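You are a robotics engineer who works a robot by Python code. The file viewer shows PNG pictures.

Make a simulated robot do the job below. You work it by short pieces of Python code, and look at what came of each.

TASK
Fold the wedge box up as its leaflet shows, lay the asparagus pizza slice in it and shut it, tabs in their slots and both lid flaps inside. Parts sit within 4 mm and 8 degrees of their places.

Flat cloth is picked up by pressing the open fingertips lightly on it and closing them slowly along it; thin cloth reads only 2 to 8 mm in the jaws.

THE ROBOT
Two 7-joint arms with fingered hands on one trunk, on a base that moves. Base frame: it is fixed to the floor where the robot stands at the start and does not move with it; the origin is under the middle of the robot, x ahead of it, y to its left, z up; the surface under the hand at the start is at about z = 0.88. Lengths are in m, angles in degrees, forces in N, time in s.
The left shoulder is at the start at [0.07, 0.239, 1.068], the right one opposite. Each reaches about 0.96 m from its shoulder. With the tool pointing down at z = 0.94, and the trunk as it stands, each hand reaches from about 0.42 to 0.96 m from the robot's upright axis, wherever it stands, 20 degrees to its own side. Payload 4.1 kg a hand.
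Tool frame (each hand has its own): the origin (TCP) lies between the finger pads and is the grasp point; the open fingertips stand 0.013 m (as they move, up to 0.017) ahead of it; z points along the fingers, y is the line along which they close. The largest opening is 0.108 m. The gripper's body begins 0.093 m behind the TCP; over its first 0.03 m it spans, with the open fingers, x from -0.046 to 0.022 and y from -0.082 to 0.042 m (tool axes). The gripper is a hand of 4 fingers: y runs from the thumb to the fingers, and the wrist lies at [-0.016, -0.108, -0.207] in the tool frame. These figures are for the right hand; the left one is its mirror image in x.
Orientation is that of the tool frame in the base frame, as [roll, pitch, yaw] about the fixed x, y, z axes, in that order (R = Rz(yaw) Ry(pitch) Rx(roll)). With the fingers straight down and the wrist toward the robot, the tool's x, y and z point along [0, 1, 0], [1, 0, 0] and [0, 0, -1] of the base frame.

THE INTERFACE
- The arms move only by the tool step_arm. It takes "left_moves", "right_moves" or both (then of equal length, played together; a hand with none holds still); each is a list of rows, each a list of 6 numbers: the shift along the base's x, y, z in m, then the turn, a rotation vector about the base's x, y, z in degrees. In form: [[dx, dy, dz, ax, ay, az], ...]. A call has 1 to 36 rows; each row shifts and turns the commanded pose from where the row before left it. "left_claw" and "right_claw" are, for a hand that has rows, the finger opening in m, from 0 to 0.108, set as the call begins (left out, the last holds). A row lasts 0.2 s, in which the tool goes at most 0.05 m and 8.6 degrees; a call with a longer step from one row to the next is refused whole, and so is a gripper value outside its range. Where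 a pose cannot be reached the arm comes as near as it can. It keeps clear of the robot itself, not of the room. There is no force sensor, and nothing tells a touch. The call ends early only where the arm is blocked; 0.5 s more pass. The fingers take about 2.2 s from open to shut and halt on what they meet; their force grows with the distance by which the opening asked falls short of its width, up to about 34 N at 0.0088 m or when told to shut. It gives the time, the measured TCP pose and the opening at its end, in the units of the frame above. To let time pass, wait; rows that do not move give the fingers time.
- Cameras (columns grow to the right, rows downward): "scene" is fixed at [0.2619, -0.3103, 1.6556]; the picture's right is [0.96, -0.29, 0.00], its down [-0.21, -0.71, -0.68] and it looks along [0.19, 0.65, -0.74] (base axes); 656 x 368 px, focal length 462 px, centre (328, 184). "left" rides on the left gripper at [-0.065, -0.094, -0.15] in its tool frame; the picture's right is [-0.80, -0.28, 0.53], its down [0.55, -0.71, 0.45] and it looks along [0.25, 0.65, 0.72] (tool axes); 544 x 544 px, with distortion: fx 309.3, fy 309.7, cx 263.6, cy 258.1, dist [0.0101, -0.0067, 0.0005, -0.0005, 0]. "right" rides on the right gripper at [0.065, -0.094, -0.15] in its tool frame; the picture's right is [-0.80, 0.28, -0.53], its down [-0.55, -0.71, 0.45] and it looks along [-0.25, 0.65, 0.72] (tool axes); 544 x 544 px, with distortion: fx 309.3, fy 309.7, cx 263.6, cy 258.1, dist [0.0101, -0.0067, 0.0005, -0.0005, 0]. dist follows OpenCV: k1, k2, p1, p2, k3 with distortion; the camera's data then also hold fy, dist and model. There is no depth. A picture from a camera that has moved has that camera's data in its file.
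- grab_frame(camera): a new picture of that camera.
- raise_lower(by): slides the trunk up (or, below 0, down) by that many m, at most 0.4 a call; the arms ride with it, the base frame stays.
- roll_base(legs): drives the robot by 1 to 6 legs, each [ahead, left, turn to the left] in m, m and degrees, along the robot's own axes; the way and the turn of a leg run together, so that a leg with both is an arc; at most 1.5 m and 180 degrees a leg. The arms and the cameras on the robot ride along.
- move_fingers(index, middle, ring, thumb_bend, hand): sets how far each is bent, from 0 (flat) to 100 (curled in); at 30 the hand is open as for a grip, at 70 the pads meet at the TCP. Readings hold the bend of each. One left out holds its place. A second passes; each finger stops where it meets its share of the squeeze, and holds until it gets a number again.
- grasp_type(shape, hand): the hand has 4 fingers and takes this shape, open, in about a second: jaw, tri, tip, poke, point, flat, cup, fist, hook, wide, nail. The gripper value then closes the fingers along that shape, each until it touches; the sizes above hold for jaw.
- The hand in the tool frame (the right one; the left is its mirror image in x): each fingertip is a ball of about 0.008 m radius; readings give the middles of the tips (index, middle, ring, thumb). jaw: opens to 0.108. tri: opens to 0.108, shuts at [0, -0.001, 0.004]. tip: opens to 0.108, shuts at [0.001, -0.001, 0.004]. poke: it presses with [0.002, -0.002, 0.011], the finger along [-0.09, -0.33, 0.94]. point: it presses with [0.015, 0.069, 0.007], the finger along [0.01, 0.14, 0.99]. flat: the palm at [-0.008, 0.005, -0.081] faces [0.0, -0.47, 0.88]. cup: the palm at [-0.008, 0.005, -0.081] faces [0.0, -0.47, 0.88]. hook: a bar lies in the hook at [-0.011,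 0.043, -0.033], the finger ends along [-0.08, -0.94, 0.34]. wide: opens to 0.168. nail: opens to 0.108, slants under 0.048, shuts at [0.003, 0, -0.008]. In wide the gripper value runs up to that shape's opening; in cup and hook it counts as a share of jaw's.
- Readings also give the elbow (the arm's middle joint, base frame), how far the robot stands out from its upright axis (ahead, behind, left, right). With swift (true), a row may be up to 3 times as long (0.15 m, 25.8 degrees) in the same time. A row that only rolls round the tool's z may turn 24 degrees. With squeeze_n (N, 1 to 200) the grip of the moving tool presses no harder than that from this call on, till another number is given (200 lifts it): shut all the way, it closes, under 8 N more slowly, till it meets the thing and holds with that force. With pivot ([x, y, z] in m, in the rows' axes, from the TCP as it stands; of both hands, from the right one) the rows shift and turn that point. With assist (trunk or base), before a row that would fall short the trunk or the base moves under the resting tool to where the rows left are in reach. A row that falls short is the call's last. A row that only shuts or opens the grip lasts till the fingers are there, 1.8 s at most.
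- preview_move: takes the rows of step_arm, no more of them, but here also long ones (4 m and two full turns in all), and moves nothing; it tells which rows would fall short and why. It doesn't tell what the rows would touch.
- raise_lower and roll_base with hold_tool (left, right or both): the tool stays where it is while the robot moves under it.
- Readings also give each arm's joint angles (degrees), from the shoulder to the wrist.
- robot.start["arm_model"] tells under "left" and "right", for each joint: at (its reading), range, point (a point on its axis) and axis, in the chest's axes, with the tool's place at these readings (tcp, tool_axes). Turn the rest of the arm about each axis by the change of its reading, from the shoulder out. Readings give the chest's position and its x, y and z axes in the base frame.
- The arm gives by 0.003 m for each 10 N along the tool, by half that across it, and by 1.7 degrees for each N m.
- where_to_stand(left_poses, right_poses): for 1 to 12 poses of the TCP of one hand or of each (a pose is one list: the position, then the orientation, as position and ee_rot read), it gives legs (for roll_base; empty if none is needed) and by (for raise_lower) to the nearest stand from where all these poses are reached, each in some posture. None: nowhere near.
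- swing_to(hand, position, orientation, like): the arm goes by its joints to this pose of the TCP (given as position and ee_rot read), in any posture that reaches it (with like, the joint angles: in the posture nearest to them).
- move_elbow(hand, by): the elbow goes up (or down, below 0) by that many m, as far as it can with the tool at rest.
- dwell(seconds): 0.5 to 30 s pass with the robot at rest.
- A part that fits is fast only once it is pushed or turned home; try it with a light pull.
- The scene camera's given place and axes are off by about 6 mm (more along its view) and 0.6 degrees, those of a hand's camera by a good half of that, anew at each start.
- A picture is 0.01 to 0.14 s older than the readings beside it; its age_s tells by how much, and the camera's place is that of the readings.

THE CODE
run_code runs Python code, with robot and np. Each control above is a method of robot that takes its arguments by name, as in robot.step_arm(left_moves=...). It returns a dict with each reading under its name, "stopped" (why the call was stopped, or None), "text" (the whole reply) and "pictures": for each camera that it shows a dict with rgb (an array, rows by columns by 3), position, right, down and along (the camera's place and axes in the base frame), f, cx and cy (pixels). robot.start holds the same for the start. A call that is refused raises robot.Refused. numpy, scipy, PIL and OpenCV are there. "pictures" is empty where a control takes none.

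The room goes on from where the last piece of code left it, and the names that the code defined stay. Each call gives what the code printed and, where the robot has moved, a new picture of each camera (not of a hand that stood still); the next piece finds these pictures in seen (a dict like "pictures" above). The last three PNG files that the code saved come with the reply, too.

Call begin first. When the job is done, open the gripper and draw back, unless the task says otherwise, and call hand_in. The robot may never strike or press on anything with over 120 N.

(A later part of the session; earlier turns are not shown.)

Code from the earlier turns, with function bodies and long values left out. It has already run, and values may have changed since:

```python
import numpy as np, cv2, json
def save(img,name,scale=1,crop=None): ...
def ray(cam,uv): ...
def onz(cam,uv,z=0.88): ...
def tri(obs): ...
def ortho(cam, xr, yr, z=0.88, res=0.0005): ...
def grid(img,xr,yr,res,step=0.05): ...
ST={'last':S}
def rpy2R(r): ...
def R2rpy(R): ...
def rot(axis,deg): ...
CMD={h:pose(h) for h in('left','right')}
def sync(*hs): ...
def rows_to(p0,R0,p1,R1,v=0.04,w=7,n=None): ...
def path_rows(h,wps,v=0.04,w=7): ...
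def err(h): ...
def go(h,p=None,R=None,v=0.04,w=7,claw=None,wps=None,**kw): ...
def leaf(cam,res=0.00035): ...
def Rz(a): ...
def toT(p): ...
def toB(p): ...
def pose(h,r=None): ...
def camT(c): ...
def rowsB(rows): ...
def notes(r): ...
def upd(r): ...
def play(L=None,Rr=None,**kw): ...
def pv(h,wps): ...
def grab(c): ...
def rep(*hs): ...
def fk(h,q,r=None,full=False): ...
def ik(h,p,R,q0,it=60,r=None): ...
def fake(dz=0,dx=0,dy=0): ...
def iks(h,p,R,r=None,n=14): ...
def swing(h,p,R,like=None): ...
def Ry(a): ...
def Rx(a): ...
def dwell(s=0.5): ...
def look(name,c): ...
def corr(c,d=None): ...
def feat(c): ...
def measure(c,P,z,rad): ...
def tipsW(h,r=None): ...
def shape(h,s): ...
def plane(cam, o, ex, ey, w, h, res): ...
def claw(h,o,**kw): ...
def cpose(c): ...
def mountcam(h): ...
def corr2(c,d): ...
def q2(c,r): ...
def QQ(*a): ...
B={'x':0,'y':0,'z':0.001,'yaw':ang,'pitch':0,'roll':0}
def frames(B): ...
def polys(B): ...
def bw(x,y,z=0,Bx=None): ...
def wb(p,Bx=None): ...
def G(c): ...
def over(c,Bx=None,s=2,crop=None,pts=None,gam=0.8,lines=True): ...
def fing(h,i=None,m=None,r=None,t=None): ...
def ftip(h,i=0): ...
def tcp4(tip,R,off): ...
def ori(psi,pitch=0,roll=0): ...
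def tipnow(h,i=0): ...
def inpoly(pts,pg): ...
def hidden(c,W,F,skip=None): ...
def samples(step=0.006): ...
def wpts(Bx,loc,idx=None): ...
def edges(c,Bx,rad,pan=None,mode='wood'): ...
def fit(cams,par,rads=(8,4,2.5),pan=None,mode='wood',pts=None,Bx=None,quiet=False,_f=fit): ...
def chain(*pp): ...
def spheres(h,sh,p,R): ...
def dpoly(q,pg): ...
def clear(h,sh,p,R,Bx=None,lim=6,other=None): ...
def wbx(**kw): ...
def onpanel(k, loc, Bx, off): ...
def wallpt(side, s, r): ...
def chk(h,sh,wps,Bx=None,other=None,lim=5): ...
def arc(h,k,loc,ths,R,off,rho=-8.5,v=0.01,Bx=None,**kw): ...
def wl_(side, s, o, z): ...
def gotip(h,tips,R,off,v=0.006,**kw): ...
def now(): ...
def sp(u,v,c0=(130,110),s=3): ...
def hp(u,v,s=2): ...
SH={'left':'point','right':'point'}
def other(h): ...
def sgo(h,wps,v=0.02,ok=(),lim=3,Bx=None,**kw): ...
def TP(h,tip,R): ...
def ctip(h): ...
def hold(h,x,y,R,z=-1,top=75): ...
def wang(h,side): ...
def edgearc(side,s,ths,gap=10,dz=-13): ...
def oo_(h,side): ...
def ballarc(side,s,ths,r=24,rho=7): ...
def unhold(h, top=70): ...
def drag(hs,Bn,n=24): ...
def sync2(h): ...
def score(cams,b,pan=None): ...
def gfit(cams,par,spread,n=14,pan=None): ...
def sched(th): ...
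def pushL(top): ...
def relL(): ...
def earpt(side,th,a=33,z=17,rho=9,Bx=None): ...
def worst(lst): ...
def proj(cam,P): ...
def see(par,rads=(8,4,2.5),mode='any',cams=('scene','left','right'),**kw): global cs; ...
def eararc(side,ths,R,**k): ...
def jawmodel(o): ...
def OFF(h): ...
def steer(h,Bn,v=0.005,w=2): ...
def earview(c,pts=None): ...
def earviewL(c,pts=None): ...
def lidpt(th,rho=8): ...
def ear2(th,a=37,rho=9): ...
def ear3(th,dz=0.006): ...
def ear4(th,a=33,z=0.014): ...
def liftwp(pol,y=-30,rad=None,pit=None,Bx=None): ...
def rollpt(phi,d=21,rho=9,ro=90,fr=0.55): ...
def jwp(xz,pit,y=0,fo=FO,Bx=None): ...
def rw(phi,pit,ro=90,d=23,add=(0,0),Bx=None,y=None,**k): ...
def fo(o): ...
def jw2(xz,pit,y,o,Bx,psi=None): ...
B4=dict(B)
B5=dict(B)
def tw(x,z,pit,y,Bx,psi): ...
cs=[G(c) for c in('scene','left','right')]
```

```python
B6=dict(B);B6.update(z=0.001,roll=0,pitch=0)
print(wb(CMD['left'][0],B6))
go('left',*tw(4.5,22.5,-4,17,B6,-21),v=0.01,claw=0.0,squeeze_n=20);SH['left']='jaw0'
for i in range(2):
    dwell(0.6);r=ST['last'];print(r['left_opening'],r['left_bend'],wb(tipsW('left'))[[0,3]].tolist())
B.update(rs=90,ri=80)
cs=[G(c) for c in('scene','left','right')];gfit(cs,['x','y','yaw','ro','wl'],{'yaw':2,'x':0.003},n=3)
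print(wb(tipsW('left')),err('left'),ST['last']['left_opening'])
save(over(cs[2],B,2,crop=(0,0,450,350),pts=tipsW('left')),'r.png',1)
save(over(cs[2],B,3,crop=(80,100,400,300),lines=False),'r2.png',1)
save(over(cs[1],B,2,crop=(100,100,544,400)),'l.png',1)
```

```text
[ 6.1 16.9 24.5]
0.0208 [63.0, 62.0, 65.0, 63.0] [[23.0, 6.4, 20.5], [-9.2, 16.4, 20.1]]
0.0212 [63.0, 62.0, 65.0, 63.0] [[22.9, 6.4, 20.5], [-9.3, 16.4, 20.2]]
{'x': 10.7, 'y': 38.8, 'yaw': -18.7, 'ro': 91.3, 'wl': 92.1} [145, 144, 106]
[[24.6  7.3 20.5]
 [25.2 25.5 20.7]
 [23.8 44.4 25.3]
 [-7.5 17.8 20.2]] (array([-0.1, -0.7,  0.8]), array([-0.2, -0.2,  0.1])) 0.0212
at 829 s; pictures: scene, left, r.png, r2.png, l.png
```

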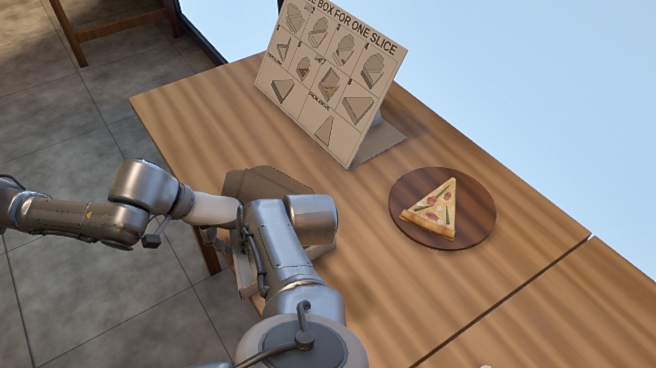

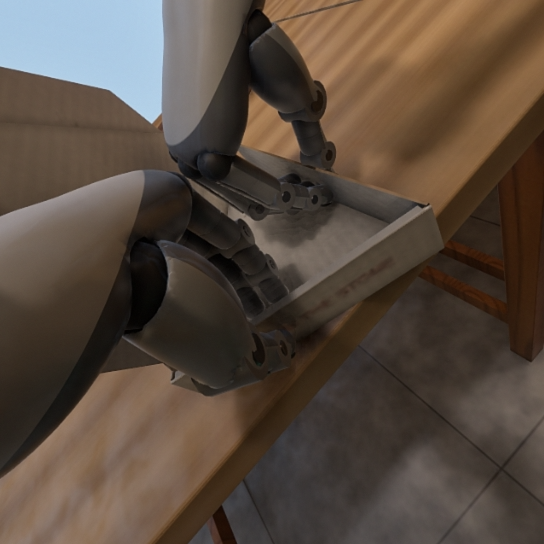

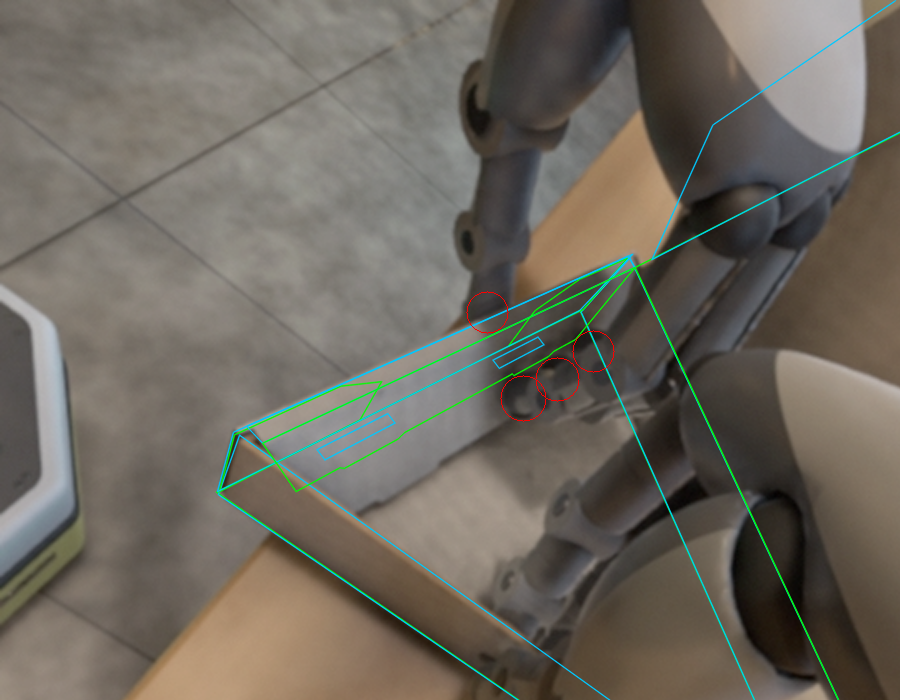

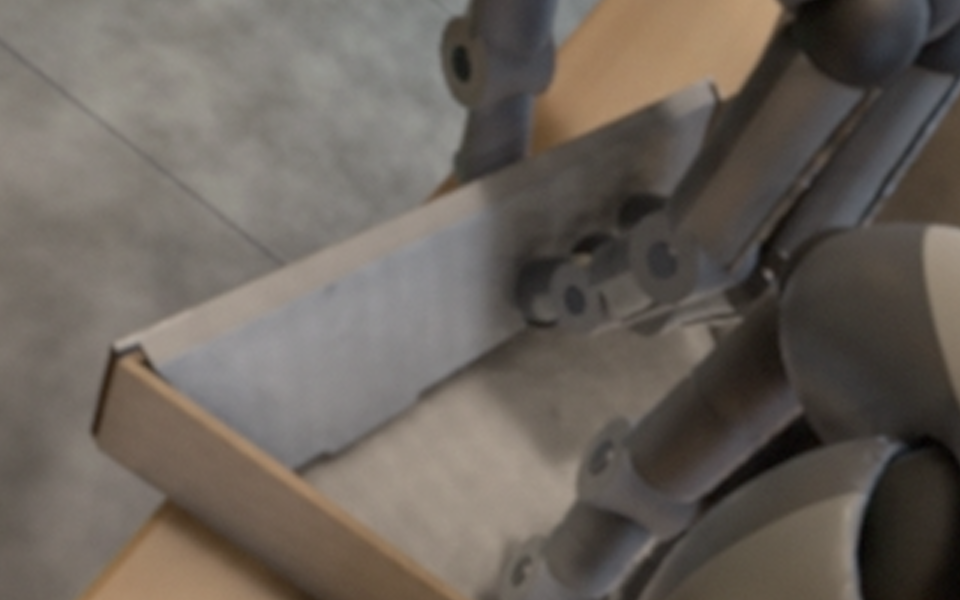

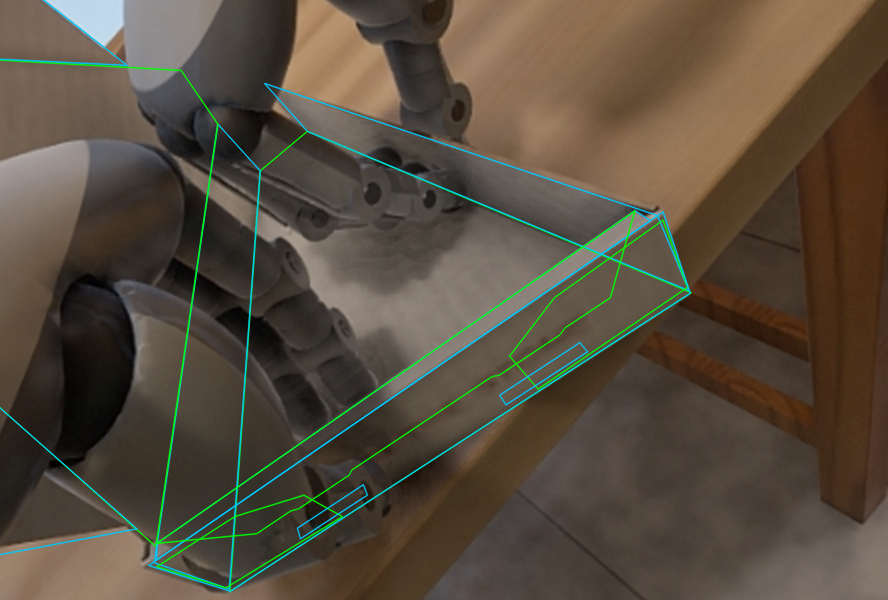

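```python
fing('left',70,70,70,66)
r=ST['last'];print(r['left_opening'],r['left_bend'],wb(tipsW('left'))[[0,3]].tolist())
dwell(0.6);r=ST['last'];print(r['left_opening'],r['left_bend'],wb(tipsW('left'))[[0,3]].tolist())
cs=[G(c) for c in('scene','left','right')];gfit(cs,['x','y','yaw','ro','wl'],{'yaw':2,'x':0.003},n=3)
print(wb(tipsW('left')),err('left'),ST['last']['left_opening'])
save(over(cs[2],B,3,crop=(80,100,400,300),lines=False),'r2.png',1)
save(over(cs[1],B,2,crop=(100,100,544,400),lines=False),'l.png',1)
```

```text
0.0145 [64.0, 65.0, 69.0, 64.0] [[19.5, 7.1, 17.9], [-7.2, 19.6, 19.2]]
0.0155 [64.0, 65.0, 70.0, 65.0] [[19.2, 6.7, 18.9], [-8.2, 18.7, 19.8]]
{'x': 9.8, 'y': 38.2, 'yaw': -17.9, 'ro': 90.4, 'wl': 90.9} [138, 165, 101]
[[19.9  7.3 18.9]
 [20.9 27.8 18.7]
 [18.4 45.8 25.2]
 [-7.3 19.7 19.8]] (array([1.4, 0.4, 1.7]), array([-0.1, -0.2,  0.1])) 0.0155
at 831 s; pictures: scene, left, r2.png, l.png
```

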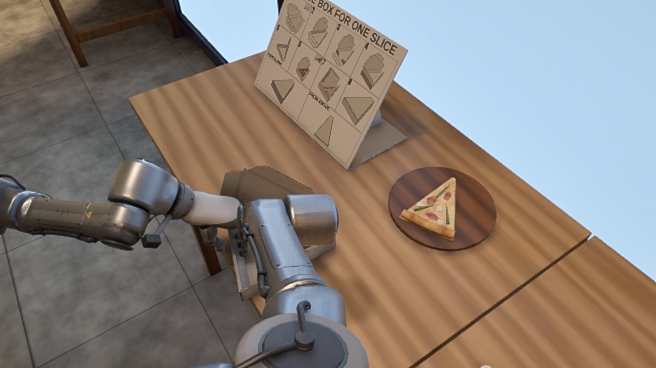

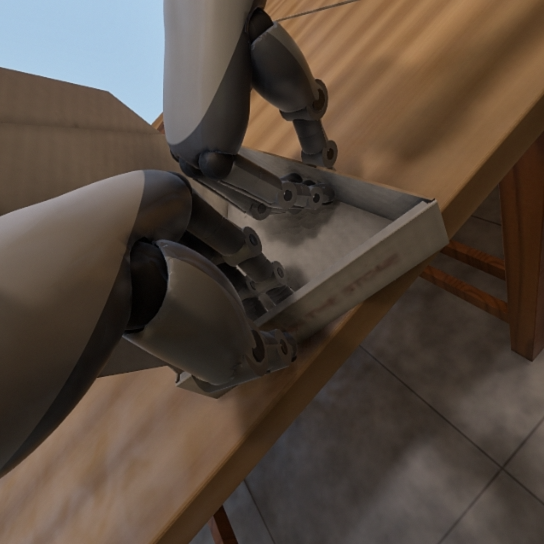

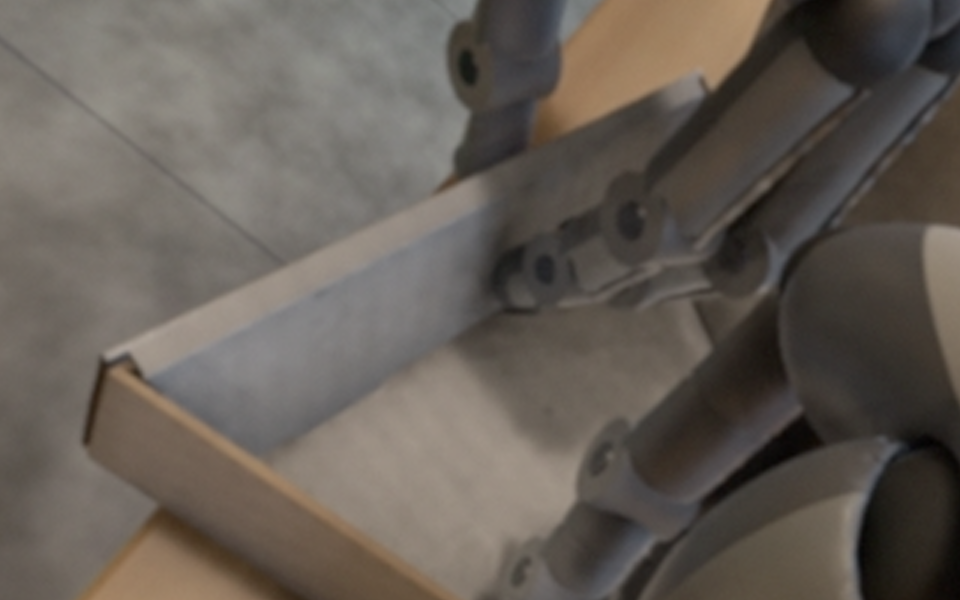

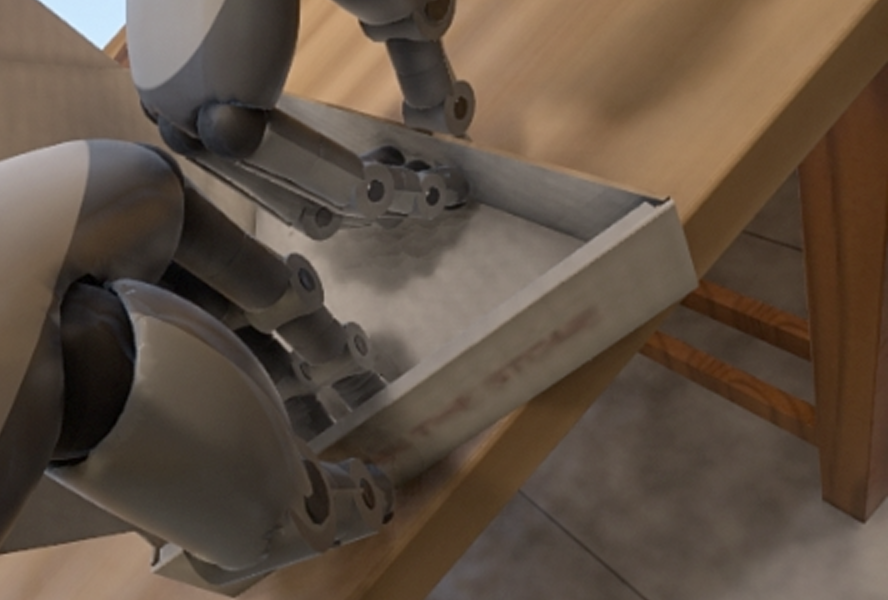

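```python
fing('left',78,78,76,70)
r=ST['last'];print(r['left_opening'],r['left_bend'],wb(tipsW('left'))[[0,3]].tolist())
dwell(0.6);r=ST['last'];print(r['left_opening'],r['left_bend'],wb(tipsW('left'))[[0,3]].tolist())
B['ri']=88
cs=[G(c) for c in('scene','left','right')];gfit(cs,['x','y','yaw','ro','wl'],{'yaw':2,'x':0.003},n=3)
print(wb(tipsW('left')),err('left'),ST['last']['left_opening'])
save(over(cs[2],B,3,crop=(80,100,400,300),lines=False),'r2.png',1)
save(over(cs[2],B,3,crop=(80,100,400,300)),'r.png',1)
save(over(cs[1],B,2,crop=(100,100,544,400),lines=False),'l.png',1)
```

```text
0.012 [67.0, 70.0, 71.0, 70.0] [[16.1, 9.2, 20.7], [-8.7, 19.0, 17.2]]
0.012 [67.0, 70.0, 71.0, 70.0] [[16.1, 9.2, 20.7], [-8.7, 19.0, 17.2]]
{'x': 8.0, 'y': 36.2, 'yaw': -16.1, 'ro': 89.6, 'wl': 91.9} [135, 158, 109]
[[17.6 11.2 20.7]
 [18.1 31.7 20.6]
 [15.3 48.8 26.2]
 [-6.9 21.7 17.2]] (array([-0.9,  0. ,  2.1]), array([-0. , -0.1, -0.2])) 0.012
at 833 s; pictures: scene, left, r2.png, r.png, l.png
```

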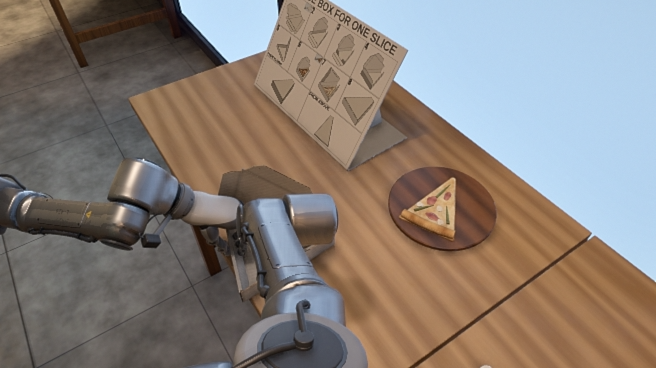

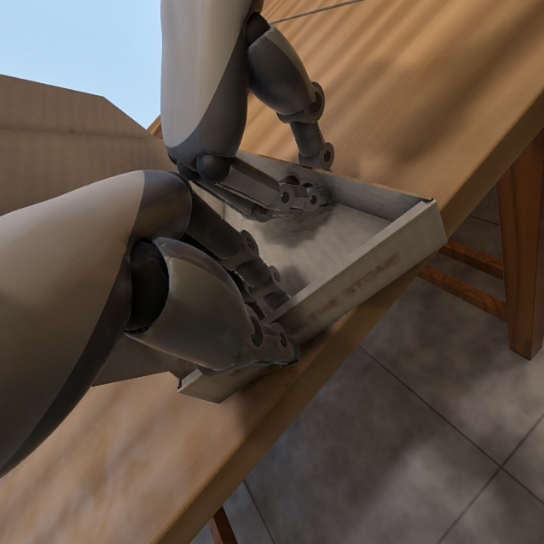

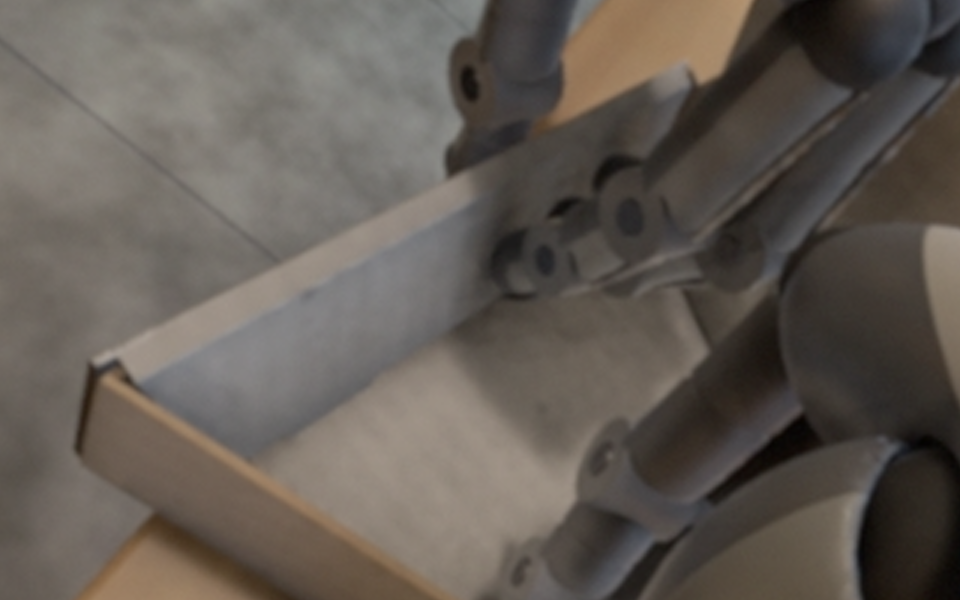

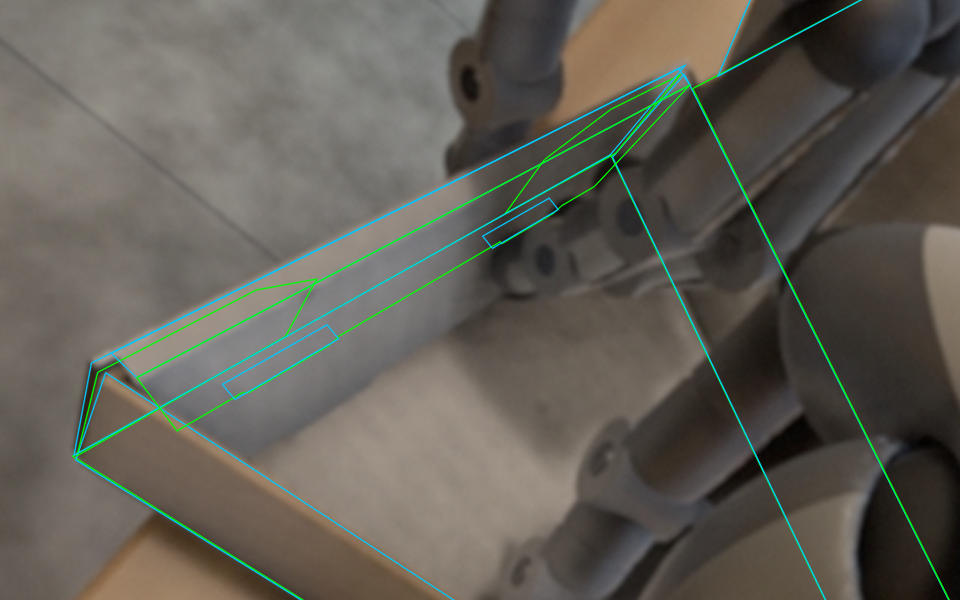

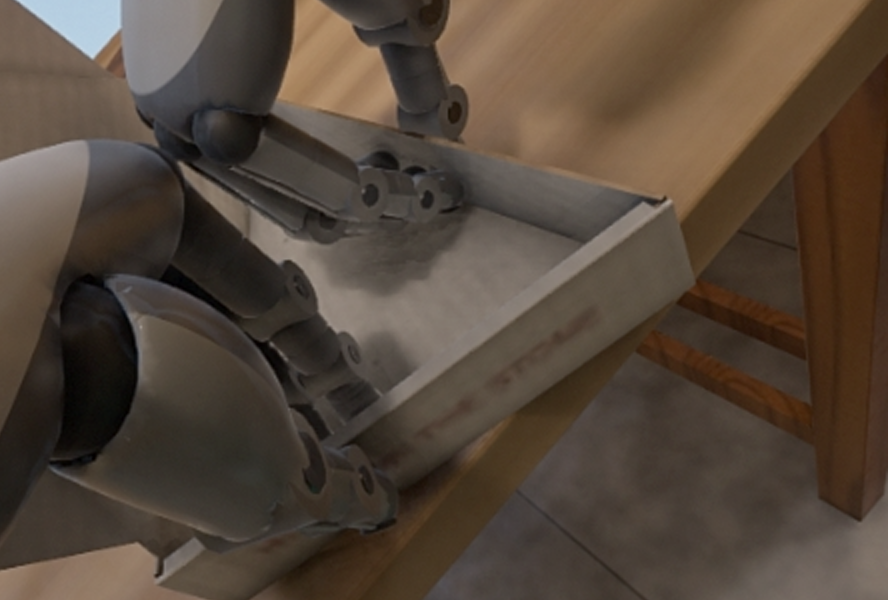

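```python
c=cs[2]
for uv in [(270,458),(300,432),(370,382),(400,362),(480,312)]:
    print(wb(onz(c,np.array([[80+uv[0]/3,100+uv[1]/3]]),0.0018)[0]))
for uv in [(140,388),(300,293),(490,195)]:
    print([wb(onz(c,np.array([[80+uv[0]/3,100+uv[1]/3]]),z)[0]).tolist() for z in (0.034,0.038)])
P,e=tri([(cs[2],(80+138/3,100+385/3)),(cs[1],(100+645/2,100+200/2))]);print(wb(P),e)
P,e=tri([(cs[2],(80+92/3,100+361/3)),(cs[1],(100+673/2,100+201/2))]);print(wb(P),e)
im=over(cs[2],B,6,crop=(90,170,270,270),lines=False,gam=0.7)
save(im,'r2.png',1)
save(over(cs[1],B,6,crop=(360,170,470,270),lines=False),'l.png',1)
```

```text
[ 20.3 -57.    1.8]
[ 19.2 -48.4   1.8]
[ 18.4 -28.1   1.8]
[ 18.3 -18.9   1.8]
[18.7  7.9  1.8]
[[5.4, -80.3, 34.0], [6.6, -81.8, 38.0]]
[[4.2, -47.3, 34.0], [5.4, -49.7, 38.0]]
[[4.9, 3.2, 34.0], [6.1, -0.6, 38.0]]
[  5.1 -81.2  35.5] [array([-1.1, -0. ]), array([-1.1,  0.2])]
[ -0.9 -84.5  36.5] [array([-0.8, -0. ]), array([-0.7,  0.1])]
at 833 s; pictures: r2.png, l.png
```

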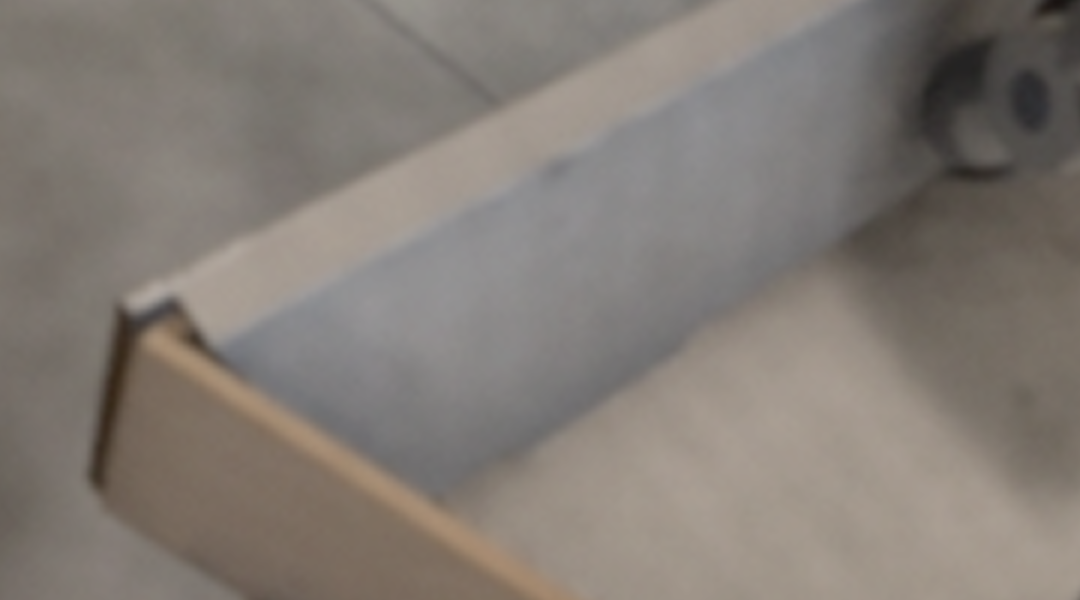

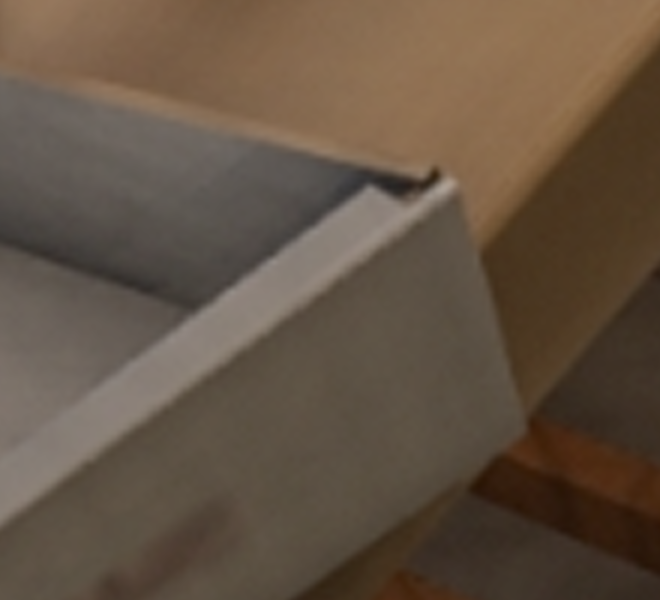

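```python
def edge_x():
    cs_=[G(c) for c in('scene','left','right')];globals()['cs']=cs_
    gfit(cs_,['x','y','yaw','ro','wl'],{'yaw':2,'x':0.003},n=2)
    r=ST['last'];print(r['left_opening'],r['left_bend'],wb(tipsW('left')).tolist(),err('left'))
play([[0]*6],None,squeeze_n=200)
fing('left',85,85,80,72)
dwell(0.5);edge_x()
save(over(cs[2],B,3,crop=(80,100,400,300),lines=False),'r2.png',1)
save(over(cs[2],B,3,crop=(80,100,400,300)),'r.png',1)
save(over(cs[1],B,2,crop=(100,100,544,400),lines=False),'l.png',1)
```

```text
{'x': 8.5, 'y': 35.5, 'yaw': -15.6, 'ro': 87.7, 'wl': 92.3} [136, 154, 103]
0.0097 [70.0, 71.0, 72.0, 70.0] [[16.3, 12.1, 20.2], [15.5, 33.0, 23.3], [13.2, 49.7, 27.1], [-5.9, 22.9, 18.1]] (array([-0.4, -0.3,  1.6]), array([ 0.2, -0.2, -0.6]))
at 835 s; pictures: scene, r2.png, r.png, l.png
```

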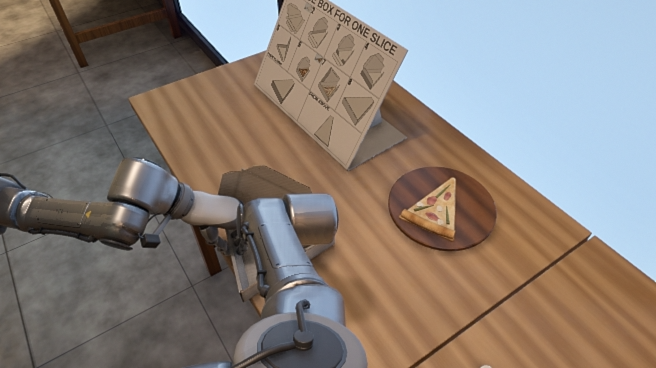

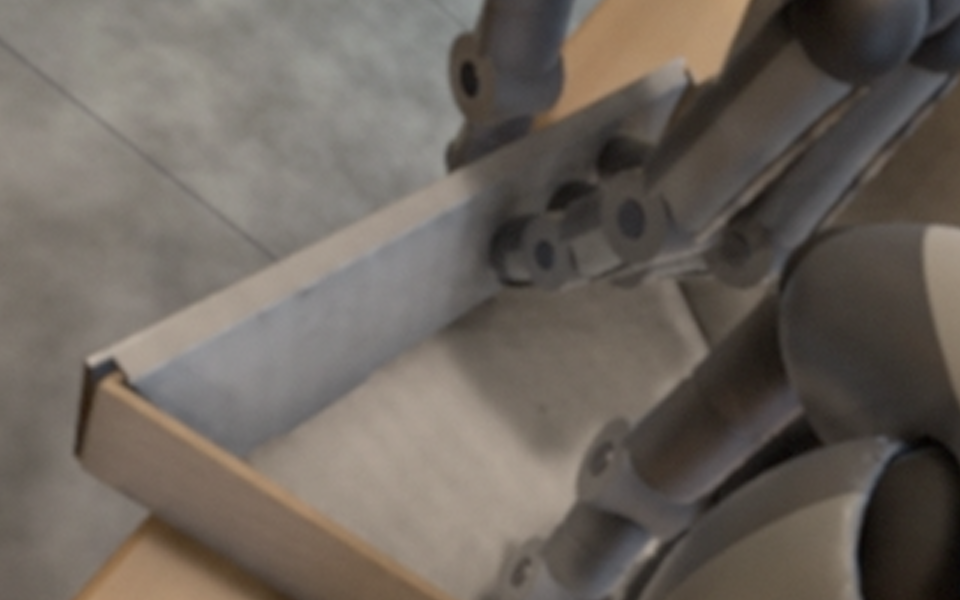

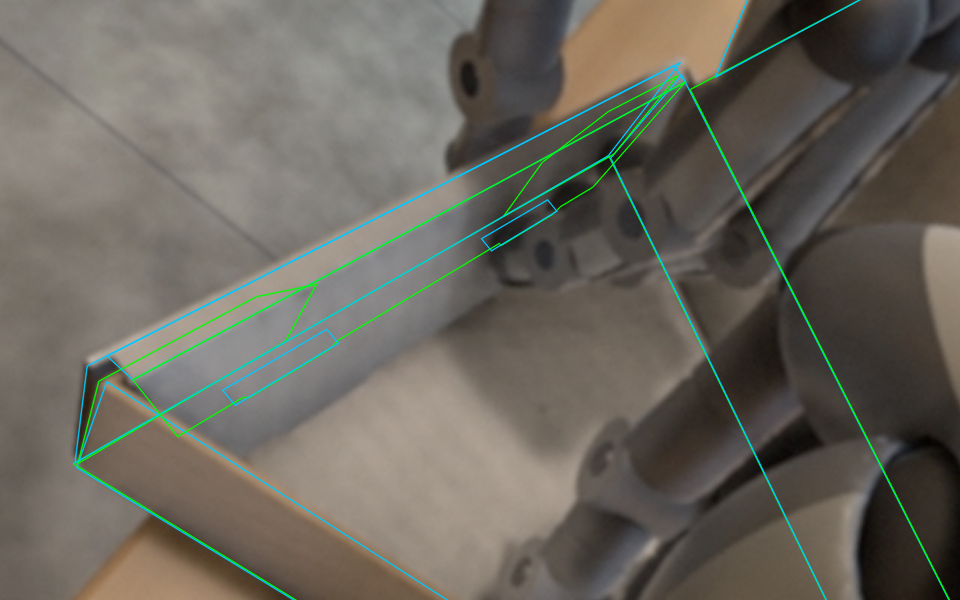

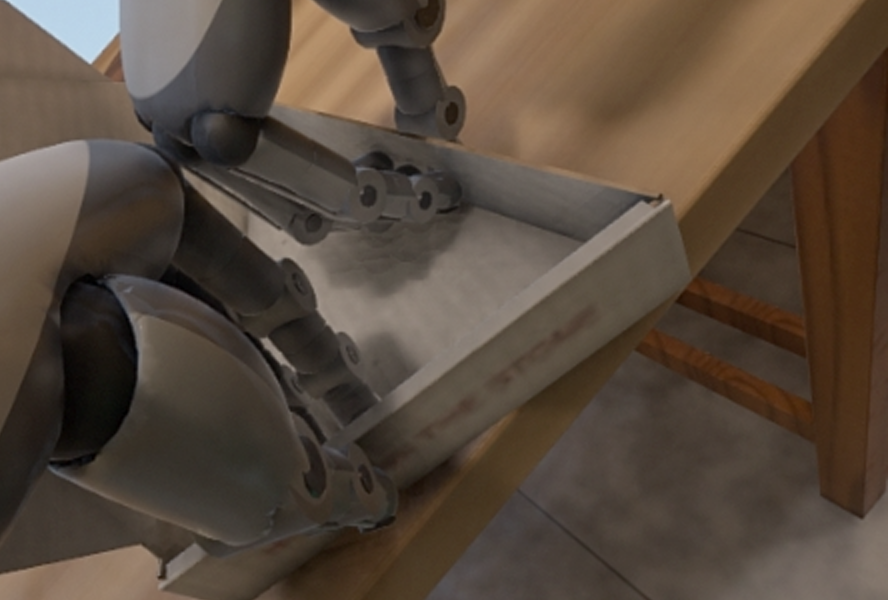

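```python
fing('left',62,62,62,66)
edge_x()
Bn=dict(B);Bn.update(z=0.001,roll=0,pitch=0)
print(wb(CMD['left'][0],Bn))
t=wb(CMD['left'][0],Bn)
go('left',*tw(t[0],17.5,4,t[1],Bn,-20),v=0.002,w=2.5)
edge_x()
save(over(cs[2],B,3,crop=(80,100,400,300),lines=False),'r2.png',1)
save(over(cs[2],B,3,crop=(80,100,400,300)),'r.png',1)
save(over(cs[1],B,2,crop=(100,100,544,400),lines=False),'l.png',1)
```

```text
{'x': 6.7, 'y': 33.4, 'yaw': -14.9, 'ro': 86.9, 'wl': 92.0} [125, 135, 101]
0.0247 [63.0, 63.0, 63.0, 66.0] [[29.1, 13.6, 19.2], [30.4, 34.8, 20.1], [31.8, 52.9, 21.9], [-9.1, 26.5, 15.3]] (array([ 0.9, -0.8, -0.8]), array([-0.2, -0.2,  0.1]))
[10.  24.  22.5]
{'x': 8.4, 'y': 32.8, 'yaw': -15.1, 'ro': 87.9, 'wl': 92.4} [127, 138, 96]
0.0258 [63.0, 63.0, 62.0, 67.0] [[25.8, 16.4, 11.6], [26.8, 37.6, 12.6], [28.3, 56.0, 14.7], [-12.8, 28.5, 12.9]] (array([ 0.4,  1.6, -1. ]), array([ 0. , -0.5, -0. ]))
at 839 s; pictures: scene, left, r2.png, r.png, l.png
```

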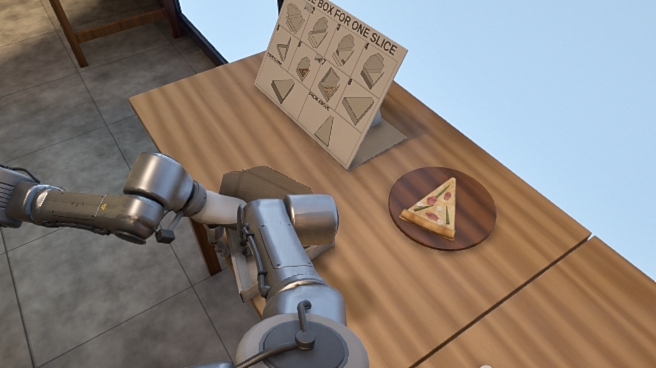

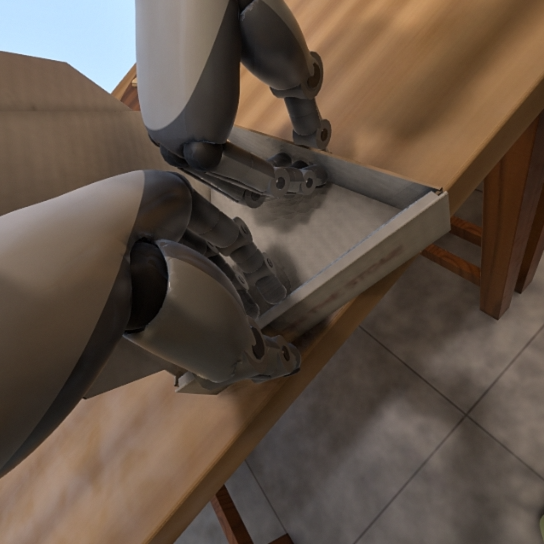

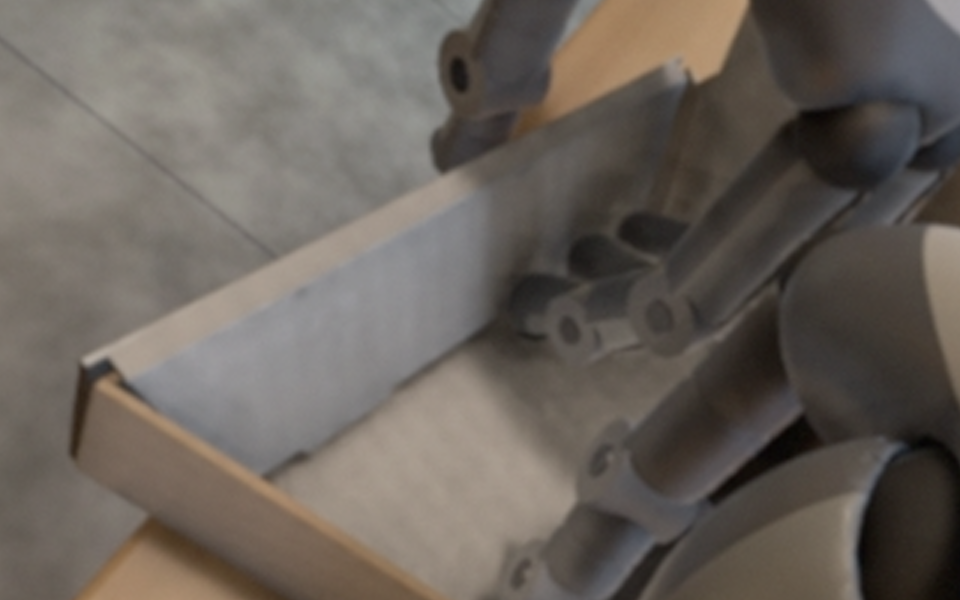

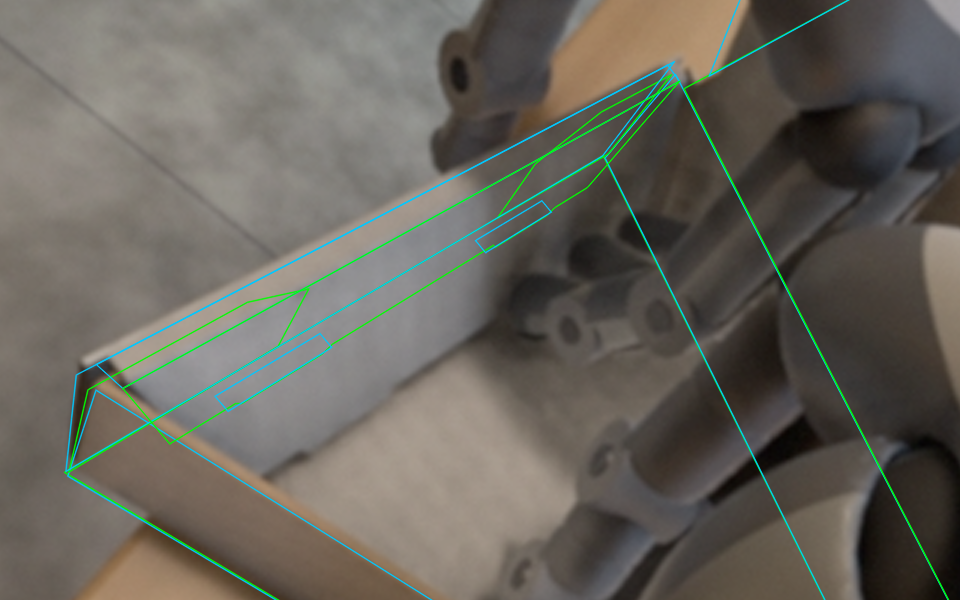

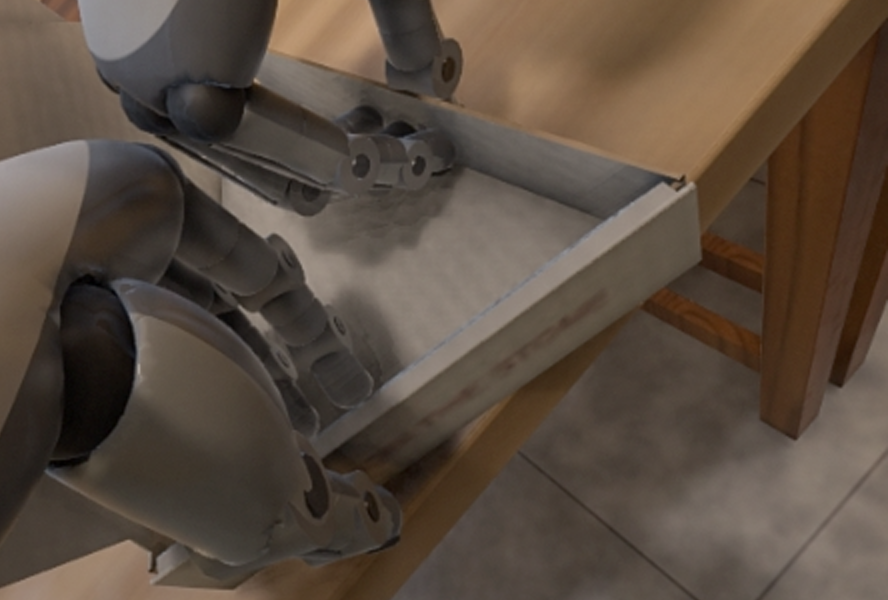

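```python
p,R=CMD['left']
go('left',p+[0,0,0.0015],ori(-16.5,4),v=0.002,w=2)
fing('left',72,72,72,70)
edge_x()
save(over(cs[2],B,3,crop=(80,100,400,300),lines=False),'r2.png',1)
save(over(cs[2],B,3,crop=(80,100,400,300)),'r.png',1)
save(over(cs[1],B,2,crop=(100,100,544,400),lines=False),'l.png',1)
```

```text
{'x': 4.4, 'y': 33.5, 'yaw': -14.5, 'ro': 89.4, 'wl': 88.9} [131, 146, 95]
0.01 [71.0, 71.0, 72.0, 70.0] [[16.4, 14.3, 14.6], [16.8, 33.5, 13.0], [14.1, 54.8, 20.8], [-4.7, 27.0, 12.6]] (array([-0.3,  1.2, -1.7]), array([-0.2, -0.5, -0.4]))
at 841 s; pictures: scene, left, r2.png, r.png, l.png
```

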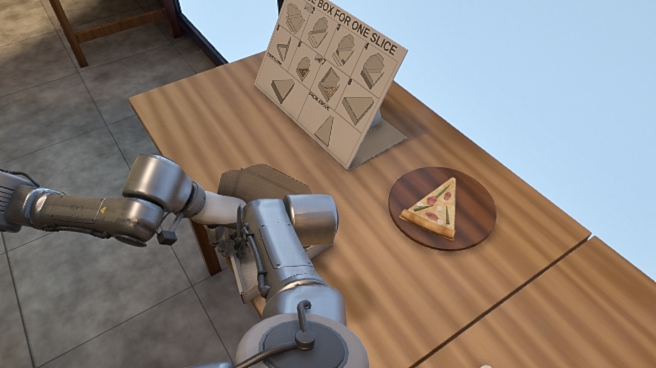

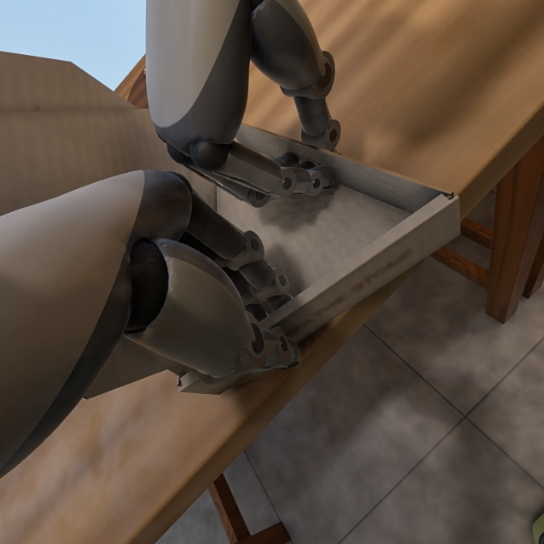

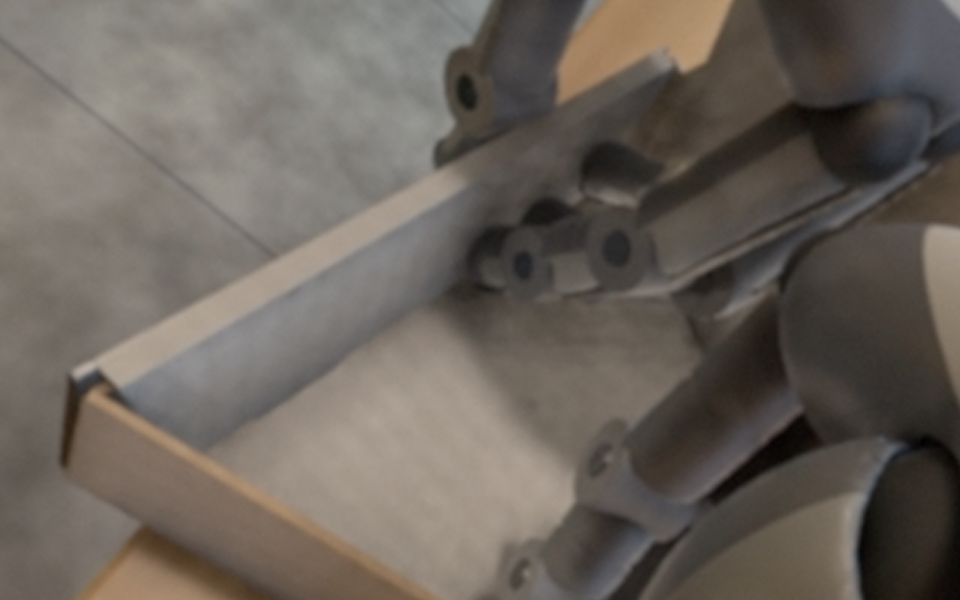

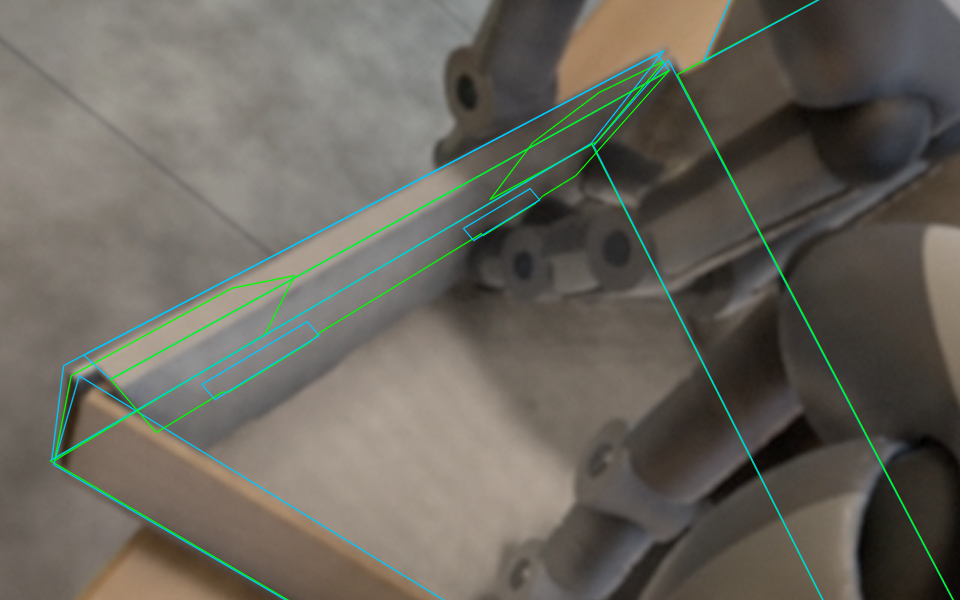

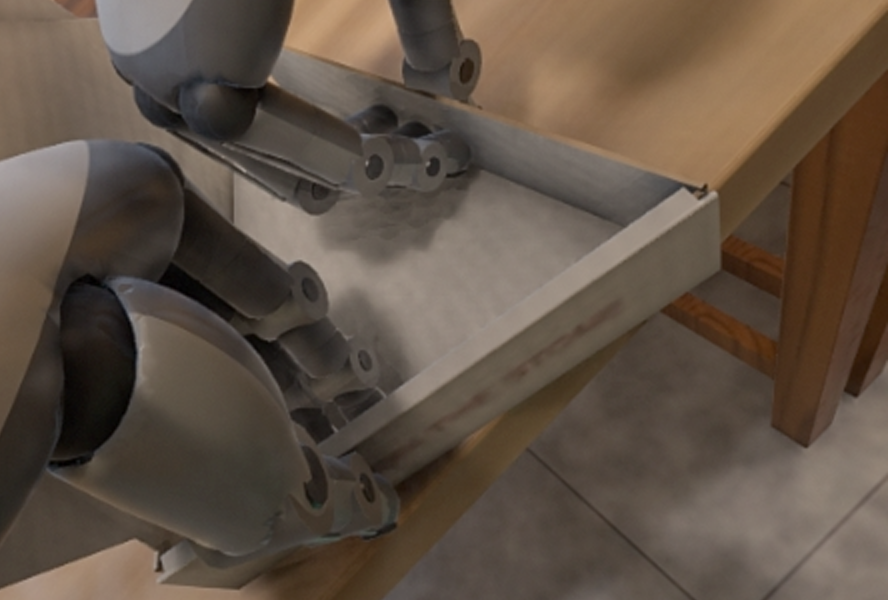

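```python
fing('left',82,82,76,72)
dwell(0.5)
edge_x()
save(over(cs[2],B,3,crop=(80,100,400,300),lines=False),'r2.png',1)
save(over(cs[2],B,3,crop=(80,100,400,300)),'r.png',1)
save(over(cs[1],B,2,crop=(100,100,544,400),lines=False),'l.png',1)
```

```text
{'x': 6.3, 'y': 30.2, 'yaw': -14.2, 'ro': 90.5, 'wl': 93.0} [143, 138, 101]
0.0046 [72.0, 72.0, 73.0, 67.0] [[11.7, 17.6, 16.2], [12.7, 39.4, 15.2], [11.5, 54.5, 23.3], [-3.0, 29.9, 14.4]] (array([-0. ,  1.8, -1.7]), array([-0.2, -0. , -0.4]))
at 843 s; pictures: scene, left, r2.png, r.png, l.png
```

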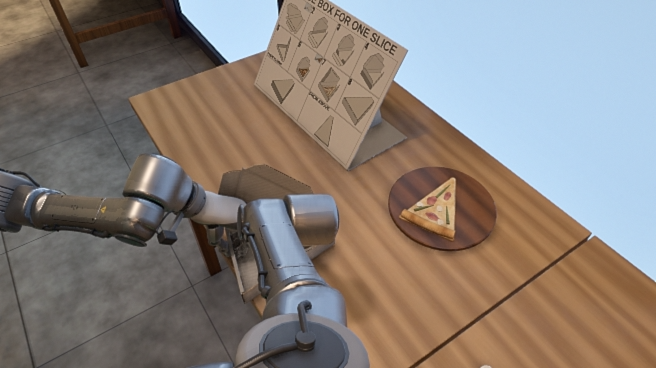

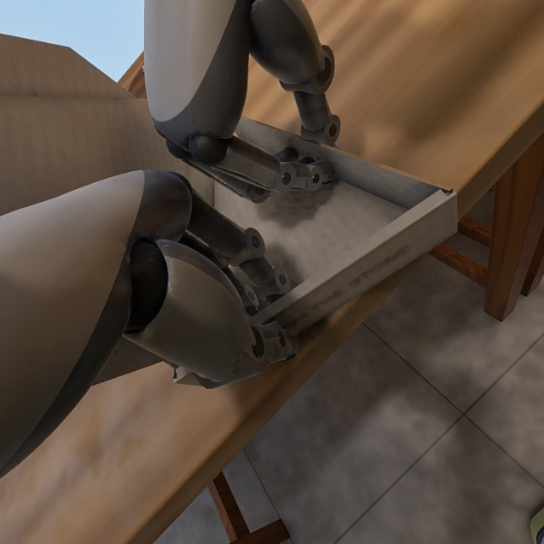

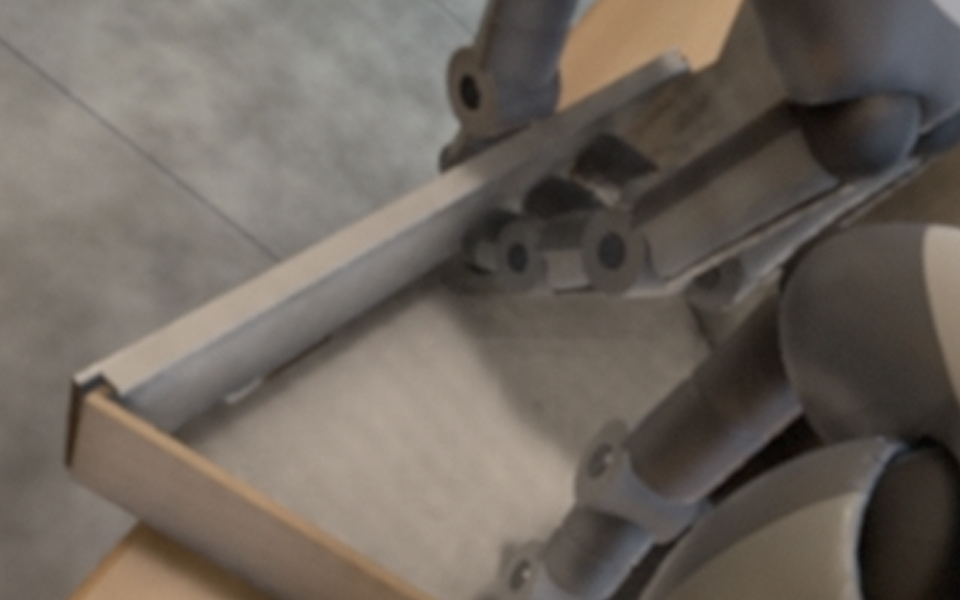

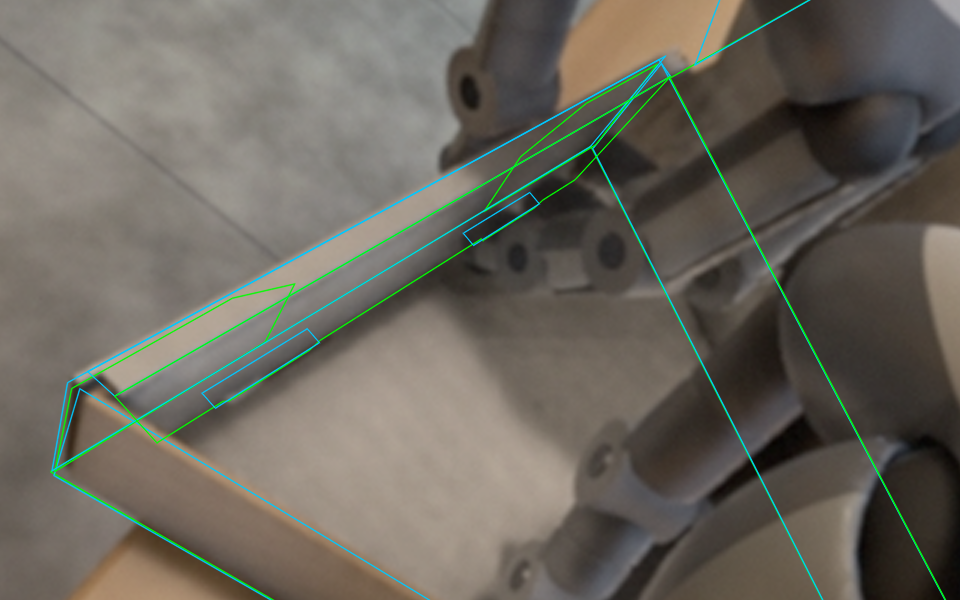

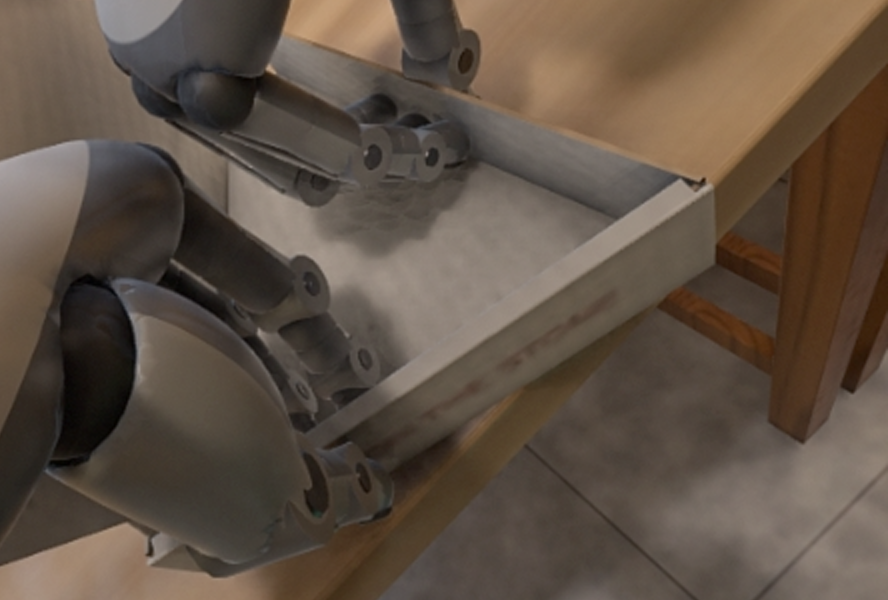

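```python
save(over(cs[2],B,6,crop=(90,170,270,270),lines=False,gam=0.7),'r2.png',1)
save(over(cs[1],B,8,crop=(390,160,490,260),lines=False),'l.png',1)
save(over(cs[0],B,6,crop=(190,190,330,320),lines=False),'s.png',1)
```

```text
at 843 s; pictures: r2.png, l.png, s.png
```

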